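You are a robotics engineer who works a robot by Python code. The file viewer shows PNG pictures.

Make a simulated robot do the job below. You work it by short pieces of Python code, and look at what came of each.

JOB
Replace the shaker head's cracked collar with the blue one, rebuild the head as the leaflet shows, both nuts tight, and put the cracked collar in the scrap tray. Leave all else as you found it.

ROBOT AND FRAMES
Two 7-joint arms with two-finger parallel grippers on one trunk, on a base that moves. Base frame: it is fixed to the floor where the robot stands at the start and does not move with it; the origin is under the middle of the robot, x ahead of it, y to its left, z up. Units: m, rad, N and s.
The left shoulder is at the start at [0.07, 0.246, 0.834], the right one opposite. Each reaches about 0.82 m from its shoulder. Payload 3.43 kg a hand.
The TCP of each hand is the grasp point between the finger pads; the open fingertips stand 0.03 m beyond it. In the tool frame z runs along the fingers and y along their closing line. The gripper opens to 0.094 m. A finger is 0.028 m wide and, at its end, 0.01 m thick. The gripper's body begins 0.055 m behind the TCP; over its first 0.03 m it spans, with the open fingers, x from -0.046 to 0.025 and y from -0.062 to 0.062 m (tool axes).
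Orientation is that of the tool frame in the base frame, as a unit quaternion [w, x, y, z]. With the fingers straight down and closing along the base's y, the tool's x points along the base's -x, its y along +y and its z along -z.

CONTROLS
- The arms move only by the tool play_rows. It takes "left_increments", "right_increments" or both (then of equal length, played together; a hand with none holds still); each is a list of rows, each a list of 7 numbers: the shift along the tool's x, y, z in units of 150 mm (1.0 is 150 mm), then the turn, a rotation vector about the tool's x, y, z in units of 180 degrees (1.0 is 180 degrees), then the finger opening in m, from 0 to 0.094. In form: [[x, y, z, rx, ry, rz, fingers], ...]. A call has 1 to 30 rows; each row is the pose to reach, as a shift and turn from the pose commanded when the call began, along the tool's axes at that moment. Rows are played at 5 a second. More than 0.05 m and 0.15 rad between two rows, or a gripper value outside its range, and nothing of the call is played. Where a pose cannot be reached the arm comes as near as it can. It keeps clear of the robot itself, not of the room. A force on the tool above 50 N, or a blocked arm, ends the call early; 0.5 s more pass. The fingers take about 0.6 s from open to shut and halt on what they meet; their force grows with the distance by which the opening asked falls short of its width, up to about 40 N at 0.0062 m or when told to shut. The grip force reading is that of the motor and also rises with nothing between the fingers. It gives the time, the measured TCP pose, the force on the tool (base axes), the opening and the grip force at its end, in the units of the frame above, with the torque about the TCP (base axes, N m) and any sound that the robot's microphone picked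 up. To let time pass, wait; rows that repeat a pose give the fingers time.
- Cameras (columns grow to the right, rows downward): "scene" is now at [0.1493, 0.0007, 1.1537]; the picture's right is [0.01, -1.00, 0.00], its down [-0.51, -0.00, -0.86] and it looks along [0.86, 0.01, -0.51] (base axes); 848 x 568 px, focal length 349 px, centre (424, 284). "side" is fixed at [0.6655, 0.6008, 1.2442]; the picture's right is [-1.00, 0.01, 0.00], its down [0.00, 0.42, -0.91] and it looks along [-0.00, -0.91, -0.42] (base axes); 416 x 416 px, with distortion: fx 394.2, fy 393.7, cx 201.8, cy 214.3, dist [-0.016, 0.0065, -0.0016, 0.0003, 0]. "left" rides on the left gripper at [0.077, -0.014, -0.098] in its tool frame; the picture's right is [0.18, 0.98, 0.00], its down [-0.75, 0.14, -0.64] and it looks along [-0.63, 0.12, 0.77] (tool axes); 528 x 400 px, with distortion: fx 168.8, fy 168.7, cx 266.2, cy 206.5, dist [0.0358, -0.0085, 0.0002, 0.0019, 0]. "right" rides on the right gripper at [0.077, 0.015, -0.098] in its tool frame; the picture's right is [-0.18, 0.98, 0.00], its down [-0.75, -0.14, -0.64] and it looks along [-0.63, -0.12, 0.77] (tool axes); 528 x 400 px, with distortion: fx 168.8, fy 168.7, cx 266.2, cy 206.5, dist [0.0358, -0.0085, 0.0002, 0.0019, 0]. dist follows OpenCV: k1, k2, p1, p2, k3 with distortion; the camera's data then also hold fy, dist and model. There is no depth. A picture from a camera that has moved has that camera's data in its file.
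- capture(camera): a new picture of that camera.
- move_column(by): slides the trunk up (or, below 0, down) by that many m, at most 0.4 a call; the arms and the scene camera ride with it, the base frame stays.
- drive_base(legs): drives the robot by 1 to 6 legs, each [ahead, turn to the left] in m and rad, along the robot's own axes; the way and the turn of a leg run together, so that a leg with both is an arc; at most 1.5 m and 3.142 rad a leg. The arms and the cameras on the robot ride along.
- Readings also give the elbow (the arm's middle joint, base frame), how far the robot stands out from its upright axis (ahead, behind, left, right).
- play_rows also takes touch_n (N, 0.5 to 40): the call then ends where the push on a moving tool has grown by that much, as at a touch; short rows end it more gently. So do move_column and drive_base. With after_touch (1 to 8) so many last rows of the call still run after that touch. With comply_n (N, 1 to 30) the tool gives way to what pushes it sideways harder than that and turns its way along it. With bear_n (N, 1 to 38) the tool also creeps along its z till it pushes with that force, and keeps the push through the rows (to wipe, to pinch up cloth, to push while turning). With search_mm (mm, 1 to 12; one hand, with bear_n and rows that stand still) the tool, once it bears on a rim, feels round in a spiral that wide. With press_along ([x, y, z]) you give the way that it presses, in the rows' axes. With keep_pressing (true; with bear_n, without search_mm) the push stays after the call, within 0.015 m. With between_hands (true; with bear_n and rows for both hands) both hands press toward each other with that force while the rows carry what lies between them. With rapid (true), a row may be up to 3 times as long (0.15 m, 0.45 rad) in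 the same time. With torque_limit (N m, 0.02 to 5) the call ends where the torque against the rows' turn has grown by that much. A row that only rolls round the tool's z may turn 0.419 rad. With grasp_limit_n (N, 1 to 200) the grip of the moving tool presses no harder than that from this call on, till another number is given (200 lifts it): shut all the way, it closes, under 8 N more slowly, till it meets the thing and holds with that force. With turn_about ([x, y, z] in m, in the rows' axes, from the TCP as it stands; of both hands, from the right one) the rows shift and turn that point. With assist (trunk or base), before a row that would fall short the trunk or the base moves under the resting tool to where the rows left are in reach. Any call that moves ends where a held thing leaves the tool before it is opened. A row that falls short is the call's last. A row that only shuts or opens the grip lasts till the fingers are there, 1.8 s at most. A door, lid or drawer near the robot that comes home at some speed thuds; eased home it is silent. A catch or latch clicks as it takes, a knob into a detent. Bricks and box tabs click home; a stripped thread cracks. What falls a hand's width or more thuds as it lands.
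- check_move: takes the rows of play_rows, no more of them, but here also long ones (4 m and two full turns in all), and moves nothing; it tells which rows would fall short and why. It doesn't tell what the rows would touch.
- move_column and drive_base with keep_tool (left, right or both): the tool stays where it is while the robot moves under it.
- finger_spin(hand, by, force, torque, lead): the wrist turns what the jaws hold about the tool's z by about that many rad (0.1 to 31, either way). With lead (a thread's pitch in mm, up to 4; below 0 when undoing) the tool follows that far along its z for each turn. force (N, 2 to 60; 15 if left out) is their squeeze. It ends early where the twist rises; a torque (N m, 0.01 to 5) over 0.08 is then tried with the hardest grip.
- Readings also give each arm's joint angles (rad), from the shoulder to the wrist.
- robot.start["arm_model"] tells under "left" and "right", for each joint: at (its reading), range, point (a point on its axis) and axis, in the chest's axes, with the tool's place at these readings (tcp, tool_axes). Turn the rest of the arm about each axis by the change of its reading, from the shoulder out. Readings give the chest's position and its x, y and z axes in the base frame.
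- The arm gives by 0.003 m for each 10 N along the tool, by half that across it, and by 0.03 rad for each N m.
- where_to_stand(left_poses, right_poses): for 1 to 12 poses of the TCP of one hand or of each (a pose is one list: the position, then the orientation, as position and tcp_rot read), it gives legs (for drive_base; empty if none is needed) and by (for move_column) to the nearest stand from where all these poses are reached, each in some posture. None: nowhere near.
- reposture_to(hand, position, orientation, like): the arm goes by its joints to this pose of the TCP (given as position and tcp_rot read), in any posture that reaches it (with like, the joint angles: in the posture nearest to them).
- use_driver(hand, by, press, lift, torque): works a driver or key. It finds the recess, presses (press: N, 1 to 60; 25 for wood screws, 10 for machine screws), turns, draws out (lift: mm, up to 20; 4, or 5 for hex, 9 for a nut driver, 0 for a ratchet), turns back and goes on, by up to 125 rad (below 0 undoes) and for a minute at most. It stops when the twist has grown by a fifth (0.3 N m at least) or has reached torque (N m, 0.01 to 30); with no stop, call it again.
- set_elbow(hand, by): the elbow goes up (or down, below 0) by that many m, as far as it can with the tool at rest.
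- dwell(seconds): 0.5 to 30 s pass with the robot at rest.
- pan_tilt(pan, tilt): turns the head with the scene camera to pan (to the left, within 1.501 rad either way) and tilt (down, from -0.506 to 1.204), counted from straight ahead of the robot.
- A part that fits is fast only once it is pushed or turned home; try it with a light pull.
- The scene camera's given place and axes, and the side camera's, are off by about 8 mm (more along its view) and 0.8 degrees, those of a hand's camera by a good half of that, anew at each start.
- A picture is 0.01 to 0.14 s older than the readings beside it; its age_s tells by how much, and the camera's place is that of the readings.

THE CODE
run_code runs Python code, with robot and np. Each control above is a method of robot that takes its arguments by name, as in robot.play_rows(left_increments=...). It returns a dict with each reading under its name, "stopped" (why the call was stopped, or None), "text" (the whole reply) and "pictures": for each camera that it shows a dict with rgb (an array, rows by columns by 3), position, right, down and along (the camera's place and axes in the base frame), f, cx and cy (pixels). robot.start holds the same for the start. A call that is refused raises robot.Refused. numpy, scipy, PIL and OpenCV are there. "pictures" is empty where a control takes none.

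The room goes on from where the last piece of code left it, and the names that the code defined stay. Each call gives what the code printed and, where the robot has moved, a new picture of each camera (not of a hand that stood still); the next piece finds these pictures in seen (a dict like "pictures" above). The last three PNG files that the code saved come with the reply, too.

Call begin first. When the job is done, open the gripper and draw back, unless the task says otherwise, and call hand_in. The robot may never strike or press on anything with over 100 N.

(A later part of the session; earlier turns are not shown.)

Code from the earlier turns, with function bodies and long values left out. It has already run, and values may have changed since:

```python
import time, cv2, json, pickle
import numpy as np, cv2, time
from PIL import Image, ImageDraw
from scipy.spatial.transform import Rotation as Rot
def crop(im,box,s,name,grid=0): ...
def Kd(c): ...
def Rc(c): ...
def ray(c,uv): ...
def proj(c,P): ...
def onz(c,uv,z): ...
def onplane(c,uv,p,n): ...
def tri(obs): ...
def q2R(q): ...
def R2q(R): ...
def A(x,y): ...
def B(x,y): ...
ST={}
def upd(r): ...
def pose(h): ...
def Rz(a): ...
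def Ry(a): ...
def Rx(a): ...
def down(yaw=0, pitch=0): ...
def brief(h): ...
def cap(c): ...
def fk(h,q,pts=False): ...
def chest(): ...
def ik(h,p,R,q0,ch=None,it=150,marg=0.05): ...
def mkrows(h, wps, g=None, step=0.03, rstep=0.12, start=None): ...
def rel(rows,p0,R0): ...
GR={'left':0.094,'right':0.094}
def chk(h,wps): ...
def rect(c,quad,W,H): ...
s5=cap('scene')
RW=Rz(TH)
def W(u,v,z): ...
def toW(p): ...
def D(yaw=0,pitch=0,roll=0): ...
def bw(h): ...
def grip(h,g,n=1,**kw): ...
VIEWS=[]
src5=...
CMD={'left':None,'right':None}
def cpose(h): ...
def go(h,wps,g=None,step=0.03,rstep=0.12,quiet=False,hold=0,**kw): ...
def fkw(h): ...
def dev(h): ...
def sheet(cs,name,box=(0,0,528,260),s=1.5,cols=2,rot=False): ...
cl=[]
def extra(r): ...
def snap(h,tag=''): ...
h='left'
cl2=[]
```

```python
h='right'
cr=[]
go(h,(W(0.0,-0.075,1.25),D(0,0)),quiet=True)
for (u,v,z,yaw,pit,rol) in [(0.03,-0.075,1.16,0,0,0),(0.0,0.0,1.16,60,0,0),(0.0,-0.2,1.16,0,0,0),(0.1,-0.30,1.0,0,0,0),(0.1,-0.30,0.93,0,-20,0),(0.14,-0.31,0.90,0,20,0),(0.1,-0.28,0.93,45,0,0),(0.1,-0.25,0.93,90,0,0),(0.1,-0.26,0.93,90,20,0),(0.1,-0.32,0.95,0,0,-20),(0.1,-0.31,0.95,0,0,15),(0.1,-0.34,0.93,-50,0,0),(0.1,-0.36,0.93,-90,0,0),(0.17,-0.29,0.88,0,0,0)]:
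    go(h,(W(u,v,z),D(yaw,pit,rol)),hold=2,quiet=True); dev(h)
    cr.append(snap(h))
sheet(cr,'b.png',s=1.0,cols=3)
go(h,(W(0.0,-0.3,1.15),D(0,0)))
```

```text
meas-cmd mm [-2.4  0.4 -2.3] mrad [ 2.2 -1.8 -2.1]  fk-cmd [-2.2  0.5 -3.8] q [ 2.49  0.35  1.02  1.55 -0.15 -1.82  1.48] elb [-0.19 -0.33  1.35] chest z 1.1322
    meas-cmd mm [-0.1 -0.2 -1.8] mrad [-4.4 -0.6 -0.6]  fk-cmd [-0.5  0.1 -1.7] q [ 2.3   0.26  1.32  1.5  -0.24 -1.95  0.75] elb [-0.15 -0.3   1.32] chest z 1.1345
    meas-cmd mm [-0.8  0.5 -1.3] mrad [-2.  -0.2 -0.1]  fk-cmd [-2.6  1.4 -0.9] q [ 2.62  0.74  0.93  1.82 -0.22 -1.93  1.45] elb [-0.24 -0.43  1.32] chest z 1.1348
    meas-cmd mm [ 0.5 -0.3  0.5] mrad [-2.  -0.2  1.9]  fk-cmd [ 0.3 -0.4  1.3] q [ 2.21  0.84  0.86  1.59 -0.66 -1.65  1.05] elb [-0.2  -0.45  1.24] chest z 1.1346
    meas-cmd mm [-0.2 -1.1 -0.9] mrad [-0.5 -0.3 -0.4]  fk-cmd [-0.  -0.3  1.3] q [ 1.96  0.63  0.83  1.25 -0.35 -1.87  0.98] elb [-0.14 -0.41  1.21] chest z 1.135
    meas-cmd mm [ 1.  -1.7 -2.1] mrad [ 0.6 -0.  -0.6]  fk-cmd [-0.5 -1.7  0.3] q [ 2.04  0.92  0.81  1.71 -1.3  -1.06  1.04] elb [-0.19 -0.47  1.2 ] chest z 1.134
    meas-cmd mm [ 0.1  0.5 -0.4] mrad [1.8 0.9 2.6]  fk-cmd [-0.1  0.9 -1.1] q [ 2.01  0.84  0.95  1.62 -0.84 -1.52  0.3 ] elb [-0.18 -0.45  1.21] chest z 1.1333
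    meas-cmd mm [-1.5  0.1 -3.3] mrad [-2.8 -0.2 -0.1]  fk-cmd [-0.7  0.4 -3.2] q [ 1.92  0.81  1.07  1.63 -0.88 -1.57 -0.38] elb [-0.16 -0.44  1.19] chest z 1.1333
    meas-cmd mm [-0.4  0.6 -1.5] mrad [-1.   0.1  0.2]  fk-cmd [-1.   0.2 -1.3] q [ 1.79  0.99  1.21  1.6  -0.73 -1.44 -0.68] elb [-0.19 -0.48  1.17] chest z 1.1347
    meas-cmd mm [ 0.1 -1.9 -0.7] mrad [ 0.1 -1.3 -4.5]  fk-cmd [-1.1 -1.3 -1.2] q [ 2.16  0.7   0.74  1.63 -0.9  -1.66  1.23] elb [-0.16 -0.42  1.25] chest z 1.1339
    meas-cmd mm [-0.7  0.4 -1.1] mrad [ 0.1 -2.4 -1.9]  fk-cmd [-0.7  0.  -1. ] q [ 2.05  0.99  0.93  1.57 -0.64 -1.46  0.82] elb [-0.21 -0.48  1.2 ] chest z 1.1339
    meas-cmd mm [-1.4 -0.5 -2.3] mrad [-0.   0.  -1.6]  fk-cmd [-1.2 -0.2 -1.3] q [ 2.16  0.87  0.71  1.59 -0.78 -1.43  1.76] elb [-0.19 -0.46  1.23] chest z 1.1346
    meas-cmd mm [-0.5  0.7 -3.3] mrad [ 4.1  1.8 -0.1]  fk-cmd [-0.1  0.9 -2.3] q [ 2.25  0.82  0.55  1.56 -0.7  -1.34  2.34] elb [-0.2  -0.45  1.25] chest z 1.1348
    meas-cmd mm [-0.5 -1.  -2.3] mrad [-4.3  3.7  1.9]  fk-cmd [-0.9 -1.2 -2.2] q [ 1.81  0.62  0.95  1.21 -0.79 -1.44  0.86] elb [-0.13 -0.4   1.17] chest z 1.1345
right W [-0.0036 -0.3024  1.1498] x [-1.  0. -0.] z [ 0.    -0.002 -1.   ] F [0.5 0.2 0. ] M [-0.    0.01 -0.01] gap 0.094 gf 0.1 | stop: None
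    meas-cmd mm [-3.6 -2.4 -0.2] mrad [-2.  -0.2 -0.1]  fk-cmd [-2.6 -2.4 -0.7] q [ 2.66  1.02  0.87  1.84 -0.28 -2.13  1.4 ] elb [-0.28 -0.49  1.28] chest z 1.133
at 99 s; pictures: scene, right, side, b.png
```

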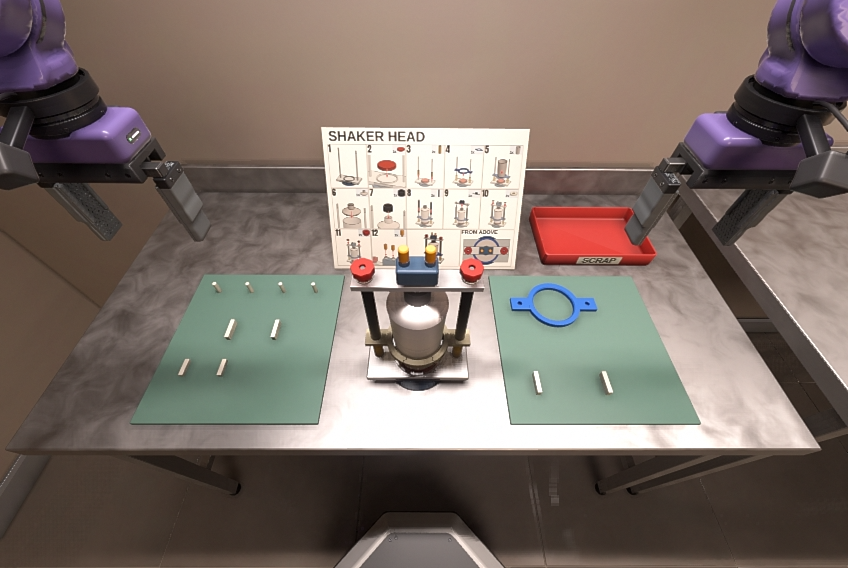

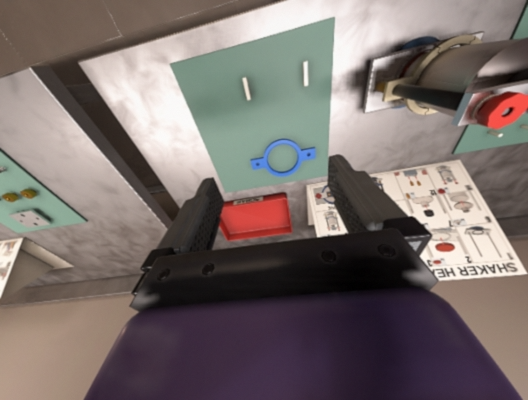

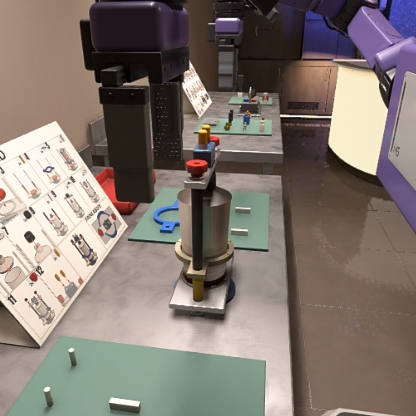

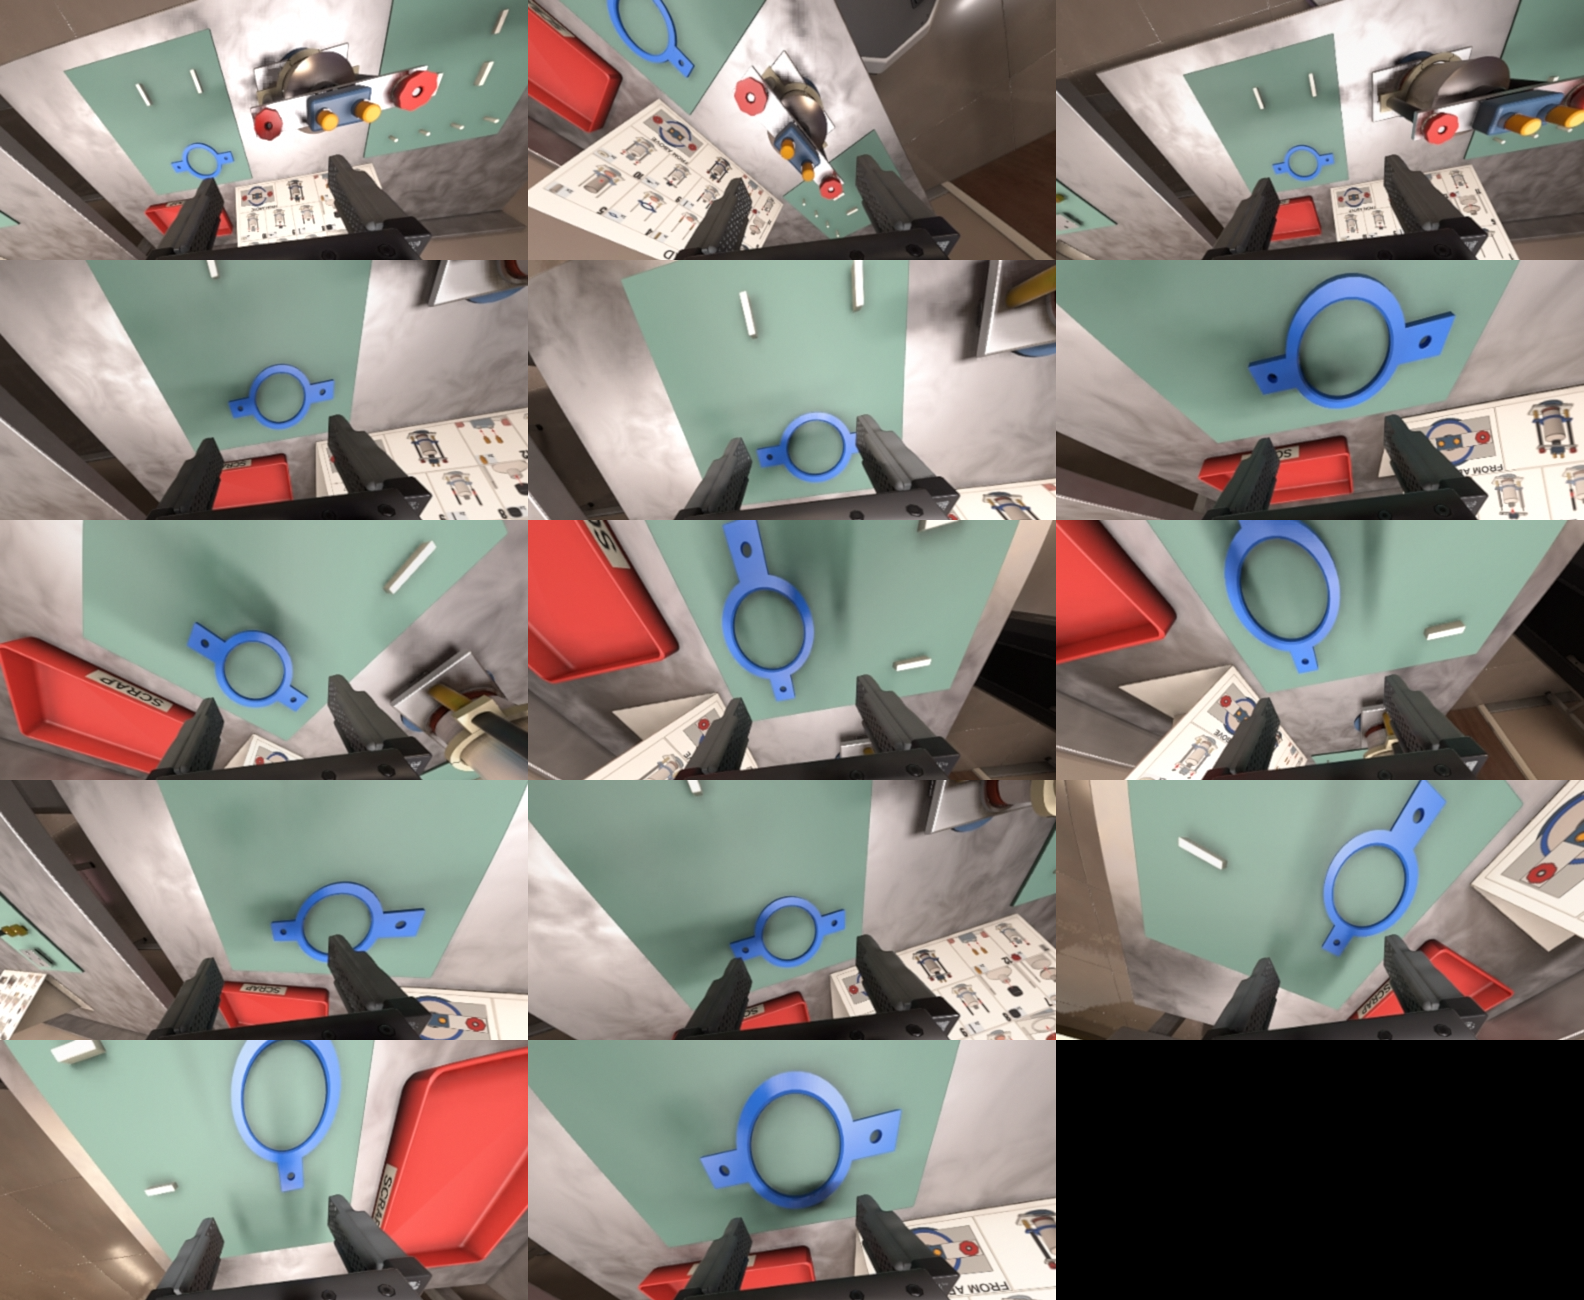

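```python
pickle.dump(VIEWS,open('views.pkl','wb'))
NOM={}
for h in('left','right'):
    V=[c for c in VIEWS if c['cam']==h]
    t=np.array([c['tR'].T@(c['position']-c['tp']) for c in V]); Rm=Rot.from_matrix([c['tR'].T@Rc(c) for c in V]); m=Rm.mean()
    print(h,len(V),t.mean(0),t.std(0)*1000,((m.inv()*Rm).as_rotvec()*1000).std(0))
    NOM[h]=(t.mean(0),m.as_matrix())
    V=[c for c in V if 'fk' in c]
    a=np.array([c['fk'][0]-c['tp'] for c in V]); b=np.array([c['position']-Rc(c)@NOM[h][1].T@NOM[h][0]-c['tp'] for c in V])
    print(' fk-tp',a.mean(0)*1000,a.std(0)*1000,' cam-tp',b.std(0)*1000,' fk-cam',(a-b).std(0)*1000)
    a=np.array([Rot.from_matrix(c['fk'][1]@c['tR'].T).as_rotvec() for c in V]); b=np.array([Rot.from_matrix(Rc(c)@NOM[h][1].T@c['tR'].T).as_rotvec() for c in V])
    print(' rot fk-tp',a.mean(0)*1000,a.std(0)*1000,' cam-tp',b.std(0)*1000,' fk-cam',(a-b).std(0)*1000)
print([(c['id'],c['cam']) for c in VIEWS])
# rough points from scene + hand views
pts_s={'mL1':(131.5,422),'mL2':(317,422.5),'mL3':(343.5,275.5),'mL4':(204.5,274.5),'mR1':(511,423),'mR2':(699.5,424),'mR3':(632,276.5),'mR4':(488.5,276)}
for k,uv in pts_s.items(): print(k,toW(onz(s5,uv,0.795)))
```

```text
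left 17 [ 0.0776 -0.0146 -0.0984] [0.8761 0.7071 0.5697] [0.9373 1.3447 1.2066]
 fk-tp [ 0.2477 -0.4278  0.4671] [0.5566 0.8644 0.6927]  cam-tp [0.6031 0.8799 0.5757]  fk-cam [0.6042 0.9871 0.7679]
 rot fk-tp [-0.2008 -0.7052 -0.1421] [1.0661 1.0684 1.2311]  cam-tp [1.0996 1.1483 1.2248]  fk-cam [0.776  0.754  1.4351]
right 15 [ 0.0768  0.0149 -0.0979] [0.9301 0.9789 0.3883] [1.4472 1.0352 0.9882]
 fk-tp [-0.2846  0.2524  0.4083] [0.6773 0.4041 1.0081]  cam-tp [0.8298 0.9025 0.4201]  fk-cam [0.763  0.8913 1.0359]
 rot fk-tp [-0.4307  0.2268  0.2707] [1.0833 0.9924 1.1833]  cam-tp [1.1731 1.0801 1.1616]  fk-cam [1.1457 1.1614 1.0602]
[(0, 'left'), (1, 'right'), (2, 'left'), (3, 'left'), (4, 'left'), (5, 'left'), (6, 'left'), (7, 'left'), (8, 'left'), (9, 'left'), (10, 'left'), (11, 'left'), (12, 'left'), (13, 'left'), (14, 'left'), (15, 'left'), (16, 'left'), (17, 'left'), (18, 'right'), (19, 'right'), (20, 'right'), (21, 'right'), (22, 'right'), (23, 'right'), (24, 'right'), (25, 'right'), (26, 'right'), (27, 'right'), (28, 'right'), (29, 'right'), (30, 'right'), (31, 'right')]
mL1 [-0.1196  0.5027  0.795 ]
mL2 [-0.1221  0.1797  0.795 ]
mL3 [0.2101 0.1796 0.795 ]
mL4 [0.2147 0.5045 0.795 ]
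mR1 [-0.1245 -0.1574  0.795 ]
mR2 [-0.1278 -0.484   0.795 ]
mR3 [ 0.2038 -0.4912  0.795 ]
mR4 [ 0.2069 -0.1579  0.795 ]
at 99 s; pictures: none, as the robot has not moved
```

```python
src6 = r'''
from scipy.optimize import least_squares
from scipy.ndimage import map_coordinates, gaussian_filter
FKB={'left':np.array([0.00025,-0.0004,0.00045]),'right':np.array([-0.0003,0.00025,0.0004])}
def bestpose(c):
    h=c['cam']; Rcm=Rot.from_matrix(Rc(c)@NOM[h][1].T); Rs=[Rcm.as_matrix(),c['tR']]; w=[3,1]
    ps=[c['tp'],c['position']-Rcm.as_matrix()@NOM[h][0]]
    if 'fk' in c: Rs.append(c['fk'][1]); w.append(1); ps.append(c['fk'][0]-FKB[h])
    return np.mean(ps,0),Rot.from_matrix(Rs).mean(weights=w).as_matrix()
HE={'left':np.zeros(6),'right':np.zeros(6)}
def mount(h,he=None):
    he=HE[h] if he is None else he
    return NOM[h][0]+he[:3], NOM[h][1]@Rot.from_rotvec(he[3:]).as_matrix()
def setcam(c,p,R):
    d=dict(c); d['position']=p; d['right'],d['down'],d['along']=R[:,0],R[:,1],R[:,2]; return d
def cal(c,he=None,dp=None):
    if c['cam'] not in HE: return c
    if 'bp' not in c: c['bp']=bestpose(c)
    p,R=c['bp']; t,Rm=mount(c['cam'],he)
    if dp is None: dp=c.get('dp')
    if dp is not None: p=p+dp[:3]; R=Rot.from_rotvec(dp[3:]).as_matrix()@R
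    return setcam(c,p+R@t,R@Rm)
def toolcam(c):
    t,Rm=mount(c['cam']); return setcam(c,t,Rm)
def undist(c,uv):
    K,d=Kd(c); return cv2.undistortPointsIter(np.array(uv,float).reshape(-1,1,2),K,d,None,None,(3,50,1e-9))[:,0]
def fingermask(h):
    m=np.zeros((400,528),np.uint8)
    if h=='left': poly=[(0,400),(50,400),(95,275),(112,235),(180,170),(195,154),(215,155),(215,200),(196,240),(315,250),(305,200),(320,176),(342,178),(412,260),(420,320),(460,400)]
    else: poly=[(80,400),(125,300),(135,255),(188,185),(200,171),(220,172),(228,200),(220,245),(335,228),(320,190),(325,150),(348,150),(440,230),(445,290),(528,390),(528,400)]
    cv2.fillPoly(m,[np.array(poly)],1); return m
FM={h:fingermask(h) for h in HE}
def okpx(c,uv,m=6):
    uv=np.atleast_2d(uv); ok=(uv[:,0]>m)&(uv[:,0]<527-m)&(uv[:,1]>m)&(uv[:,1]<300)
    iu=np.clip(uv,0,[527,399]).astype(int); return ok&(FM[c['cam']][iu[:,1],iu[:,0]]==0)
def front(c,P): 
    q=(np.atleast_2d(P)-c['position'])@Rc(c); return (q[:,2]>0.02)&(np.hypot(q[:,0],q[:,1])/np.maximum(q[:,2],1e-6)<2.0)
'''
open('h6.py','w').write(src6); exec(src6)
HV=[c for c in VIEWS if c['id']>=2]
def green(c):
    if 'gi' not in c:
        a=c['rgb'].astype(float); c['gi']=(a[...,1]-a[...,0])/(a.sum(2)/3+20)
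    return c['gi']
MAT={'L':np.array([-0.121,0.211,0.18,0.503]),'R':np.array([-0.126,0.205,-0.488,-0.158])}
def matlines(m,z,th=0):
    u0,u1,v0,v1=m; cu,cv=(u0+u1)/2,(v0+v1)/2
    C=[np.array([cu,cv,0])+Rz(th)@np.array([a-cu,b-cv,z]) for a,b in[(u0,v0),(u1,v0),(u1,v1),(u0,v1)]]
    C=[W(*x) for x in C]; return [(C[i],C[(i+1)%4]) for i in range(4)]
def find_edges(c,lines,rng):
    cc=cal(c); g=green(c); out=[]; lum=c['rgb'].astype(float).mean(2)
    cen=np.mean([l[0] for l in lines],0)
    for li,(a,b) in enumerate(lines):
        ts=np.linspace(0.05,0.95,25); P=a+ts[:,None]*(b-a)
        inw=cen-(a+b)/2; inw/=np.linalg.norm(inw)
        if np.dot(cc['position']-a,inw)<0.0: continue   # side face visible: skip
        for p in P[front(cc,P)]:
            uv,u2,u3=proj(cc,[p,p+(b-a)*0.01,p+inw*0.002]); t=u2-uv; t/=np.linalg.norm(t); n=np.array([-t[1],t[0]])
            if np.dot(n,u3-uv)<0: n=-n
            if not okpx(c,[uv+n*rng,uv-n*rng],3).all(): continue
            s=np.arange(-rng,rng+.01,0.25); prof=np.mean([map_coordinates(g,(uv+k*t+s[:,None]*n).T[::-1],order=1) for k in(-2,-1,0,1,2)],0)
            lo,hi=prof[:6].mean(),prof[-6:].mean()
            if not(hi>0.12 and -0.2<lo<0.0): continue
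            k=np.where((prof[:-1]<(lo+hi)/2)&(prof[1:]>=(lo+hi)/2))[0]
            if len(k)!=1: continue
            k=k[0]; x=s[k]+0.25*((lo+hi)/2-prof[k])/(prof[k+1]-prof[k]); out.append((li,uv+x*n))
    return out
# rough 3D points
cA=[c for c in VIEWS if c['id']==7][0]; 
rough={'peg1':((313,284.5),0.82),'peg2':((280,284.5),0.82),'peg3':((247,284),0.82),'peg4':((214,283.5),0.82),'bar1':((275,328),0.805),'bar2':((229.5,328),0.805),'bar3':((221,367),0.80),'bar4':((183,367),0.80),'bar5':((537.5,381),0.805),'bar6':((607,382),0.805),'hole1':((520,303),0.803),'hole2':((587,304),0.803),'nutL':((361.5,266.5),1.07),'nutR':((471,267),1.07)}
PT={k:onz(s5,uv,z) for k,(uv,z) in rough.items()}
for k in PT: print(k,toW(PT[k]))
def overlay(c,pts=None,lines=None,s=2,box=(0,0,528,260),cc=None,extra_uv=None):
    cc=cc or cal(c); I=crop(c,box,s,None); d=ImageDraw.Draw(I)
    f=lambda uv:((uv[0]-box[0]+.5)*s,(uv[1]-box[1]+.5)*s)
    for p in (pts if pts is not None else []):
        if front(cc,p)[0]:
            x,y=f(proj(cc,p)[0]); d.line([(x-4,y),(x+4,y)],fill=(255,0,255)); d.line([(x,y-4),(x,y+4)],fill=(255,0,255))
    for L in (lines or []):
        L=np.array(L); P=np.vstack([L[i]+np.linspace(0,1,12 if len(L)<8 else 2)[:,None]*(L[i+1]-L[i]) for i in range(len(L)-1)]); P=P[front(cc,P)]
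        if len(P)>1: d.line([f(u) for u in proj(cc,P)],fill=(0,255,255))
    for uv in (extra_uv or []):
        x,y=f(uv); d.ellipse([x-1.5,y-1.5,x+1.5,y+1.5],fill=(255,0,0))
    return I
def tile(ims,name,cols=2):
    w=max(i.width for i in ims);h=max(i.height for i in ims); S=Image.new('RGB',(w*cols,h*((len(ims)+cols-1)//cols)))
    for i,m in enumerate(ims): S.paste(m,((i%cols)*w,(i//cols)*h))
    S.save(name)
ls=matlines(MAT['L'],0.795)+matlines(MAT['R'],0.795)
tile([overlay(VIEWS[i],list(PT.values()),ls,1.5,extra_uv=[e[1] for m in 'LR' for e in find_edges(VIEWS[i],matlines(MAT[m],0.795),12)]) for i in (3,7,10,16,18,24)],'a.png')
```

```text
peg1 [0.164  0.2355 0.82  ]
peg2 [0.1643 0.3077 0.82  ]
peg3 [0.1661 0.3805 0.82  ]
peg4 [0.1679 0.4533 0.82  ]
bar1 [0.0629 0.2974 0.805 ]
bar2 [0.0634 0.3904 0.805 ]
bar3 [-0.0199  0.3804  0.8   ]
bar4 [-0.0195  0.4529  0.8   ]
bar5 [-0.0528 -0.2158  0.805 ]
bar6 [-0.0553 -0.3432  0.805 ]
hole1 [ 0.1243 -0.215   0.803 ]
hole2 [ 0.1209 -0.3591  0.803 ]
nutL [-0.0033  0.0764  1.07  ]
nutR [-0.0049 -0.0694  1.07  ]
at 99 s; pictures: a.png
```

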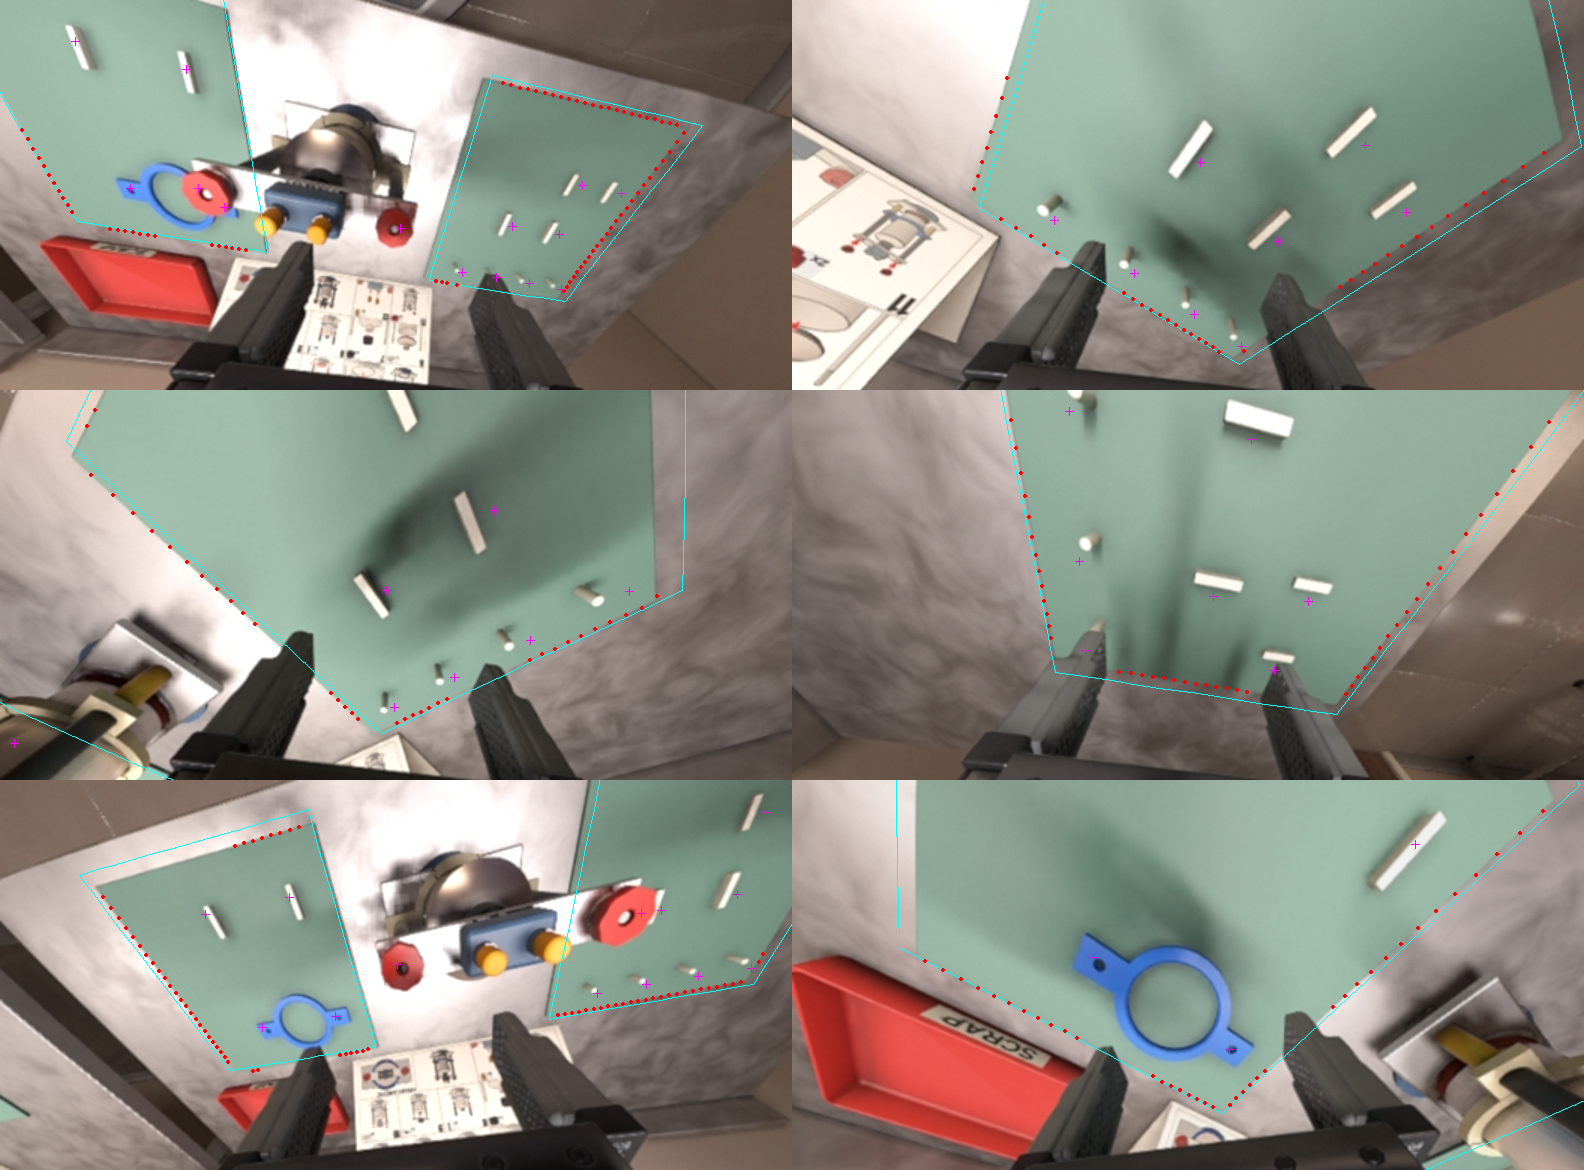

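```python
ZM=0.795; THM=0.0
def pn(cc,P):
    q=(np.atleast_2d(P)-cc['position'])@Rc(cc); return q[:,:2]/q[:,2:]
def BA(views,free_dp=True,ptobs=None):
    global ZM,THM
    ptobs=ptobs or {}
    names=[k for k in ptobs if len(ptobs[k])>=2]
    E={c['id']:[(m,np.array([e[0] for e in es]),undist(c,[e[1] for e in es])) for m,es in c['edges'].items() if len(es)] for c in views}
    PO={c['id']:[(j,undist(c,[ptobs[k][c['id']]])[0]) for j,k in enumerate(names) if c['id'] in ptobs[k]] for c in views}
    n0=12+8+2+1; n1=n0+3*len(names)
    x0=np.r_[HE['left'],HE['right'],MAT['L'],MAT['R'],ZM,np.radians(THM),0,np.ravel([PT[k] for k in names]),np.zeros(6*len(views))]
    def vres(x,i,c,ML):
        he=x[:6] if c['cam']=='left' else x[6:12]; dp=x[n1+6*i:n1+6*i+6]
        cc=cal(c,he,dp); Rr=Rc(cc); r=[]
        for m,li,n in E[c['id']]:
            N=np.array([Rr.T@np.cross(a-cc['position'],b-cc['position']) for a,b in ML[m]]); 
            cen=np.mean([l[0] for l in ML[m]],0); N=N*np.sign(N@(Rr.T@(cen-cc['position'])))[:,None]; N/=np.hypot(N[:,0],N[:,1])[:,None]
            r.append((((N[li,:2]*n).sum(1)+N[li,2])*168.8-x[22]*100)/0.8)
        for j,n in PO[c['id']]: r.append((pn(cc,x[n0+3*j:n0+3*j+3])[0]-n)*168.8/0.3)
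        r.append(dp/np.array([.0004]*3+[.0007]*3))
        return np.concatenate(r)
    def f(x):
        ML={'L':matlines(x[12:16],x[20],np.degrees(x[21])),'R':matlines(x[16:20],x[20],np.degrees(x[21]))}
        return np.concatenate([vres(x,i,c,ML) for i,c in enumerate(views)]+[x[:12]/np.array(([.004]*3+[.008]*3)*2)])
    ML={'L':matlines(MAT['L'],ZM,THM),'R':matlines(MAT['R'],ZM,THM)}
    ns=[len(vres(x0,i,c,ML)) for i,c in enumerate(views)]; of=np.r_[0,np.cumsum(ns)]
    x=x0.copy()
    for it in range(5):
        r=f(x); J=np.zeros((len(r),len(x))); eps=1e-6
        for k in range(n1):
            y=x.copy(); y[k]+=eps; J[:,k]=(f(y)-r)/eps
        for k in range(6):
            y=x.copy(); y[n1+k::6]+=eps; dr=(f(y)-r)/eps
            for i in range(len(views)): J[of[i]:of[i+1],n1+6*i+k]=dr[of[i]:of[i+1]]
        w=1/np.sqrt(1+(r/2.0)**2) if it>0 else np.ones(len(r))
        x=x-np.linalg.lstsq(J*w[:,None],r*w,rcond=None)[0]
    r=f(x); C=np.linalg.inv((J*w[:,None]).T@(J*w[:,None])); sd=np.sqrt(np.diag(C))
    HE['left'],HE['right']=x[:6].copy(),x[6:12].copy(); MAT['L'],MAT['R']=x[12:16].copy(),x[16:20].copy(); ZM,THM=x[20],np.degrees(x[21])
    for j,k in enumerate(names): PT[k]=x[n0+3*j:n0+3*j+3].copy()
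    for i,c in enumerate(views): c['dp']=x[n1+6*i:n1+6*i+6].copy()
    print('rms',np.sqrt(np.mean(r**2)),'med',np.median(np.abs(r)),'n',len(r),'bias px',x[22]*100)
    print('HE L',HE['left']*1000,'sd',sd[:6]*1000);print('HE R',HE['right']*1000,'sd',sd[6:12]*1000); print(MAT,ZM,THM,sd[20])
    print('dp std',np.std([c['dp'] for c in views],0)*1000)
    for j,k in enumerate(names): print(k,toW(PT[k]),(sd[n0+3*j:n0+3*j+3]*1000).round(2),len(ptobs[k]))
t0=time.time()
for rng in (14,7):
    for c in HV: c['edges']={m:find_edges(c,matlines(MAT[m],ZM,THM),rng) for m in 'LR'}
    BA(HV)
print(time.time()-t0)
```

```text
rms 0.37322761738320104 med 0.17544953354877246 n 1480 bias px -0.07022077455787867
HE L [ 2.5299 -1.0627  0.7415 -3.6331  7.0666 -4.7593] sd [0.4674 0.4511 0.7952 1.5187 1.0203 0.9076]
HE R [-0.5421 -3.8886 -1.5577  1.7378 -3.8871  5.4336] sd [0.5246 0.4692 0.8195 1.6353 1.1555 0.8348]
{'L': array([-0.1185,  0.2097,  0.1719,  0.4895]), 'R': array([-0.1151,  0.2111, -0.4866, -0.1611])} 0.7904167598603206 0.18663764087703408 0.0006941840336215998
dp std [0.262  0.2931 0.1983 0.2744 0.2552 0.227 ]
rms 0.2804598976774506 med 0.15670880534112325 n 1832 bias px -0.14575432968996724
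HE L [ 2.7968 -0.7142  1.0612 -4.5071  6.4668 -5.4505] sd [0.4074 0.4082 0.6828 1.3213 0.9226 0.7172]
HE R [-0.5443 -3.7455 -1.7345  1.9428 -4.6241  5.5212] sd [0.4206 0.418  0.7037 1.387  0.9552 0.734 ]
{'L': array([-0.1182,  0.2095,  0.1721,  0.4892]), 'R': array([-0.1149,  0.2113, -0.4868, -0.161 ])} 0.7901741471436139 0.18059207081375556 0.0005853257340182654
dp std [0.2696 0.3081 0.2494 0.3095 0.2883 0.2181]
7.856853246688843
at 99 s; pictures: none, as the robot has not moved
```

```python
def blob(c,uv,kind,r=9):
    a=c['rgb'].astype(float); S=4
    u0,v0=int(round(uv[0])),int(round(uv[1]))
    if u0-r<0 or v0-r<0 or u0+r>=a.shape[1] or v0+r>=a.shape[0]: return None
    w=cv2.resize(a[v0-r:v0+r+1,u0-r:u0+r+1],None,fx=S,fy=S,interpolation=cv2.INTER_CUBIC)
    if kind=='bright': g=w[...,0]
    elif kind=='bluehole': g=-w[...,2]
    elif kind=='nuthole': g=-(w[...,0]-w[...,1])
    yy,xx=np.mgrid[:g.shape[0],:g.shape[1]]; cx=(uv[0]-u0+r+.5)*S-.5; cy=(uv[1]-v0+r+.5)*S-.5
    near=np.hypot(xx-cx,yy-cy)<(r*0.6*S if kind=='bright' else 3.5*S)
    k=np.unravel_index(np.argmax(np.where(near,g,-1e9)),g.shape); pk=g[k]
    bg=np.median(g) if kind=='bright' else np.percentile(g,25)
    if pk-bg<25: return None
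    m=(g>bg+(pk-bg)*(0.65 if kind=='bright' else 0.5)).astype(np.uint8); n,lab=cv2.connectedComponents(m); m=lab==lab[k]
    if m[0].any() or m[-1].any() or m[:,0].any() or m[:,-1].any(): return None
    return np.array([(xx[m].mean()+.5)/S-.5+u0-r,(yy[m].mean()+.5)/S-.5+v0-r])
def man(i,x,y,col,row,s=1.5): return (cal(VIEWS[i]),((x-col*528*s)/s-.5,(y-row*260*s)/s-.5))
ini={'peg1':[man(7,1045,210,1,0),man(10,385,709,0,1),man(18,591,989,0,2)],'peg2':[man(7,1125,264,1,0),man(10,440,681,0,1),man(18,641,981,0,2)],'peg3':[man(7,1186,304,1,0),man(10,510,646,0,1),man(16,1085,542,1,1)],'peg4':[man(7,1233,337,1,0),man(10,597,600,0,1),man(18,743,961,0,2)],
'bar1':[man(7,1190,149,1,0),man(10,371,595,0,1),man(16,1259,416,1,1)],'bar2':[man(7,1270,231,1,0),man(10,470,522,0,1),man(16,1218,580,1,1)],'bar3':[man(7,1351,132,1,0),man(16,1313,585,1,1),man(3,571,184,0,0)],'bar4':[man(7,1394,200,1,0),man(16,1278,656,1,1),man(3,609,192,0,0)],
'bar5':[man(3,187,72,0,0),man(18,294,901,0,2),man(24,1409,852,1,2)],'bar6':[man(3,80,47,0,0),man(18,215,922,0,2)],'hole1':[man(18,339,1016,0,2),man(24,1231,1049,1,2)],'hole2':[man(3,129,189,0,0),man(18,268,1030,0,2),man(24,1099,965,1,2)],'nutL':[man(3,395,229,0,0),man(18,626,917,0,2)],'nutR':[man(3,206,193,0,0),man(18,402,969,0,2)]}
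for k in ini:
    P,e=tri(ini[k]); print(k,toW(P),e)
    if k!='hole1': PT[k]=P
PT['hole1']=onz(*ini['hole1'][1],0.798)
def collect():
    ob={}
    for k in PT:
        ob[k]={}
        for c in HV:
            cc=cal(c)
            if not front(cc,PT[k])[0]: continue
            uv=proj(cc,PT[k])[0]; dist=((PT[k]-cc['position'])@cc['along'])
            if not okpx(c,uv+np.array([[0,0],[5,5],[-5,5]])).all(): continue
            sz={'p':0.008,'b':0.028,'h':0.009,'n':0.009}[k[0]]
            b=blob(c,uv,{'p':'bright','b':'bright','h':'bluehole','n':'nuthole'}[k[0]],int(max(5,sz*169/dist*1.3+2)))
            if b is not None and np.linalg.norm(b-uv)<2.5: ob[k][c['id']]=b
    return ob
OB=collect(); BA(HV,ptobs=OB)
OB=collect(); BA(HV,ptobs=OB)
```

```text
peg1 [0.1624 0.2247 0.813 ] [0.0013, 0.0017, 0.0026]
peg2 [0.1612 0.2956 0.8168] [0.0008, 0.0005, 0.0006]
peg3 [0.161  0.3661 0.8177] [0.0008, 0.0006, 0.0004]
peg4 [0.161  0.4362 0.8163] [0.0014, 0.0001, 0.0013]
bar1 [0.0603 0.2846 0.7982] [0.0007, 0.0009, 0.0007]
bar2 [0.0602 0.376  0.8009] [0.0013, 0.0011, 0.0013]
bar3 [-0.0207  0.3658  0.7943] [0.0, 0.0004, 0.0004]
bar4 [-0.0206  0.4364  0.7944] [0.0006, 0.0007, 0.0003]
bar5 [-0.0483 -0.2165  0.801 ] [0.0001, 0.0008, 0.0009]
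bar6 [-0.0473 -0.3493  0.791 ] [0.0001, 0.0001]
hole1 [ 0.1279 -0.2152  0.7964] [0.0012, 0.0012]
hole2 [ 0.1255 -0.3577  0.8027] [0.0013, 0.0006, 0.0013]
nutL [0.0013 0.0733 1.0577] [0.0002, 0.0002]
nutR [ 0.002  -0.072   1.0574] [0.0006, 0.0006]
rms 0.3500690165879978 med 0.17311760052673208 n 2098 bias px -0.0983064180492879
HE L [ 3.0711 -0.7665  1.2351 -4.5212  6.6371 -5.7703] sd [0.2608 0.2605 0.5308 0.809  0.636  0.5858]
HE R [-0.3568 -3.7804 -1.6895  1.8832 -4.3934  5.7071] sd [0.2839 0.2961 0.5334 0.8361 0.7008 0.5986]
{'L': array([-0.1187,  0.2095,  0.1719,  0.4894]), 'R': array([-0.1154,  0.2114, -0.4869, -0.1608])} 0.7898529952661456 0.19253799072918842 0.0005107340704381219
dp std [0.3583 0.3064 0.2819 0.4988 0.2852 0.2456]
peg1 [0.1609 0.2256 0.819 ] [0.31 0.26 0.64] 11
peg2 [0.1605 0.2954 0.8189] [0.3  0.22 0.59] 16
peg3 [0.1604 0.3654 0.8189] [0.39 0.25 0.67] 14
peg4 [0.1604 0.4356 0.8187] [0.53 0.44 0.78] 10
bar1 [0.0597 0.2852 0.8034] [0.21 0.21 0.7 ] 14
bar2 [0.0596 0.3754 0.8027] [0.28 0.31 0.81] 11
bar3 [-0.0206  0.3652  0.7964] [0.25 0.3  0.84] 9
bar4 [-0.0209  0.4353  0.7966] [0.27 0.55 0.95] 8
bar5 [-0.048  -0.2164  0.8031] [0.26 0.28 0.61] 7
bar6 [-0.0474 -0.3427  0.8029] [0.41 1.28 1.94] 3
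hole1 [ 0.1278 -0.2145  0.7989] [0.25 0.23 0.62] 13
hole2 [ 0.1278 -0.3581  0.7994] [0.34 0.4  0.92] 9
nutL [0.0009 0.0723 1.0598] [0.29 0.31 0.65] 4
nutR [ 0.0017 -0.0709  1.0597] [0.3  0.29 0.73] 4
rms 0.35892694372767364 med 0.17285211634304296 n 2114 bias px -0.10387991743937518
HE L [ 3.0532 -0.7463  1.2773 -4.3786  6.7431 -5.9739] sd [0.2544 0.2592 0.5182 0.7821 0.6214 0.574 ]
HE R [-0.3155 -3.6479 -1.6749  1.7598 -4.597   5.5533] sd [0.2739 0.2788 0.5221 0.8205 0.6728 0.591 ]
{'L': array([-0.1187,  0.2094,  0.172 ,  0.4894]), 'R': array([-0.1154,  0.2114, -0.4869, -0.1607])} 0.7898308475758575 0.20610645365982563 0.000501615642963574
dp std [0.369  0.3035 0.2912 0.5187 0.292  0.2825]
peg1 [0.1608 0.2257 0.819 ] [0.27 0.25 0.58] 14
peg2 [0.1605 0.2954 0.8189] [0.3  0.22 0.59] 15
peg3 [0.1603 0.3655 0.8189] [0.38 0.25 0.67] 14
peg4 [0.1603 0.4356 0.8186] [0.53 0.44 0.77] 10
bar1 [0.0597 0.2852 0.8033] [0.21 0.21 0.69] 14
bar2 [0.0596 0.3754 0.8027] [0.28 0.31 0.81] 11
bar3 [-0.0207  0.3651  0.7964] [0.25 0.3  0.83] 9
bar4 [-0.0209  0.4353  0.7966] [0.26 0.55 0.94] 8
bar5 [-0.0481 -0.2164  0.8031] [0.26 0.28 0.6 ] 7
bar6 [-0.0475 -0.3423  0.8033] [0.38 0.3  0.77] 6
hole1 [ 0.1278 -0.2144  0.7989] [0.25 0.23 0.61] 13
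hole2 [ 0.1278 -0.3578  0.7998] [0.26 0.31 0.72] 12
nutL [0.0009 0.0723 1.0598] [0.28 0.3  0.64] 4
nutR [ 0.0017 -0.0708  1.0597] [0.3  0.28 0.72] 4
at 99 s; pictures: none, as the robot has not moved
```

```python
pickle.dump((HE,NOM,PT,MAT,ZM,THM),open('cal.pkl','wb'))
h='left'
go(h,[(W(-0.03,0.2,1.12),D(0,20)),(W(-0.075,0.10,1.085),D(0,45))],hold=2); v1=snap(h)
go(h,[(W(-0.085,0.03,1.085),D(0,55))],hold=2); v2=snap(h)
crop(v1,(100,0,400,240),4,'a.png',20); crop(v2,(100,0,400,240),4,'b.png',20)
```

```text
>> left hand out of reach, approached as far as the arm can: row 7 (row 7: joint 4 at its end (1 is at the shoulder); short by 0.01 m and 0.035 rad)
   (cmd reset)
left W [-0.058   0.1328  1.0924] x [-0.805 -0.003 -0.593] z [ 0.593  0.002 -0.805] F [-0.4 -0.2  0.8] M [-0.    0.03 -0.01] gap 0.0939 gf 0.0 | stop: None
   >> left hand out of reach, approached as far as the arm can: row 1 (row 1: joint 4 at its end (1 is at the shoulder); short by 0.017 m and 0.052 rad)
   (cmd reset)
left W [-0.059   0.1238  1.0943] x [-0.789  0.001 -0.614] z [ 0.614  0.007 -0.789] F [-0.7 -0.3  0.6] M [0.01 0.   0.01] gap 0.0939 gf 0.0 | stop: None
at 101 s; pictures: scene, left, side, a.png, b.png
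```

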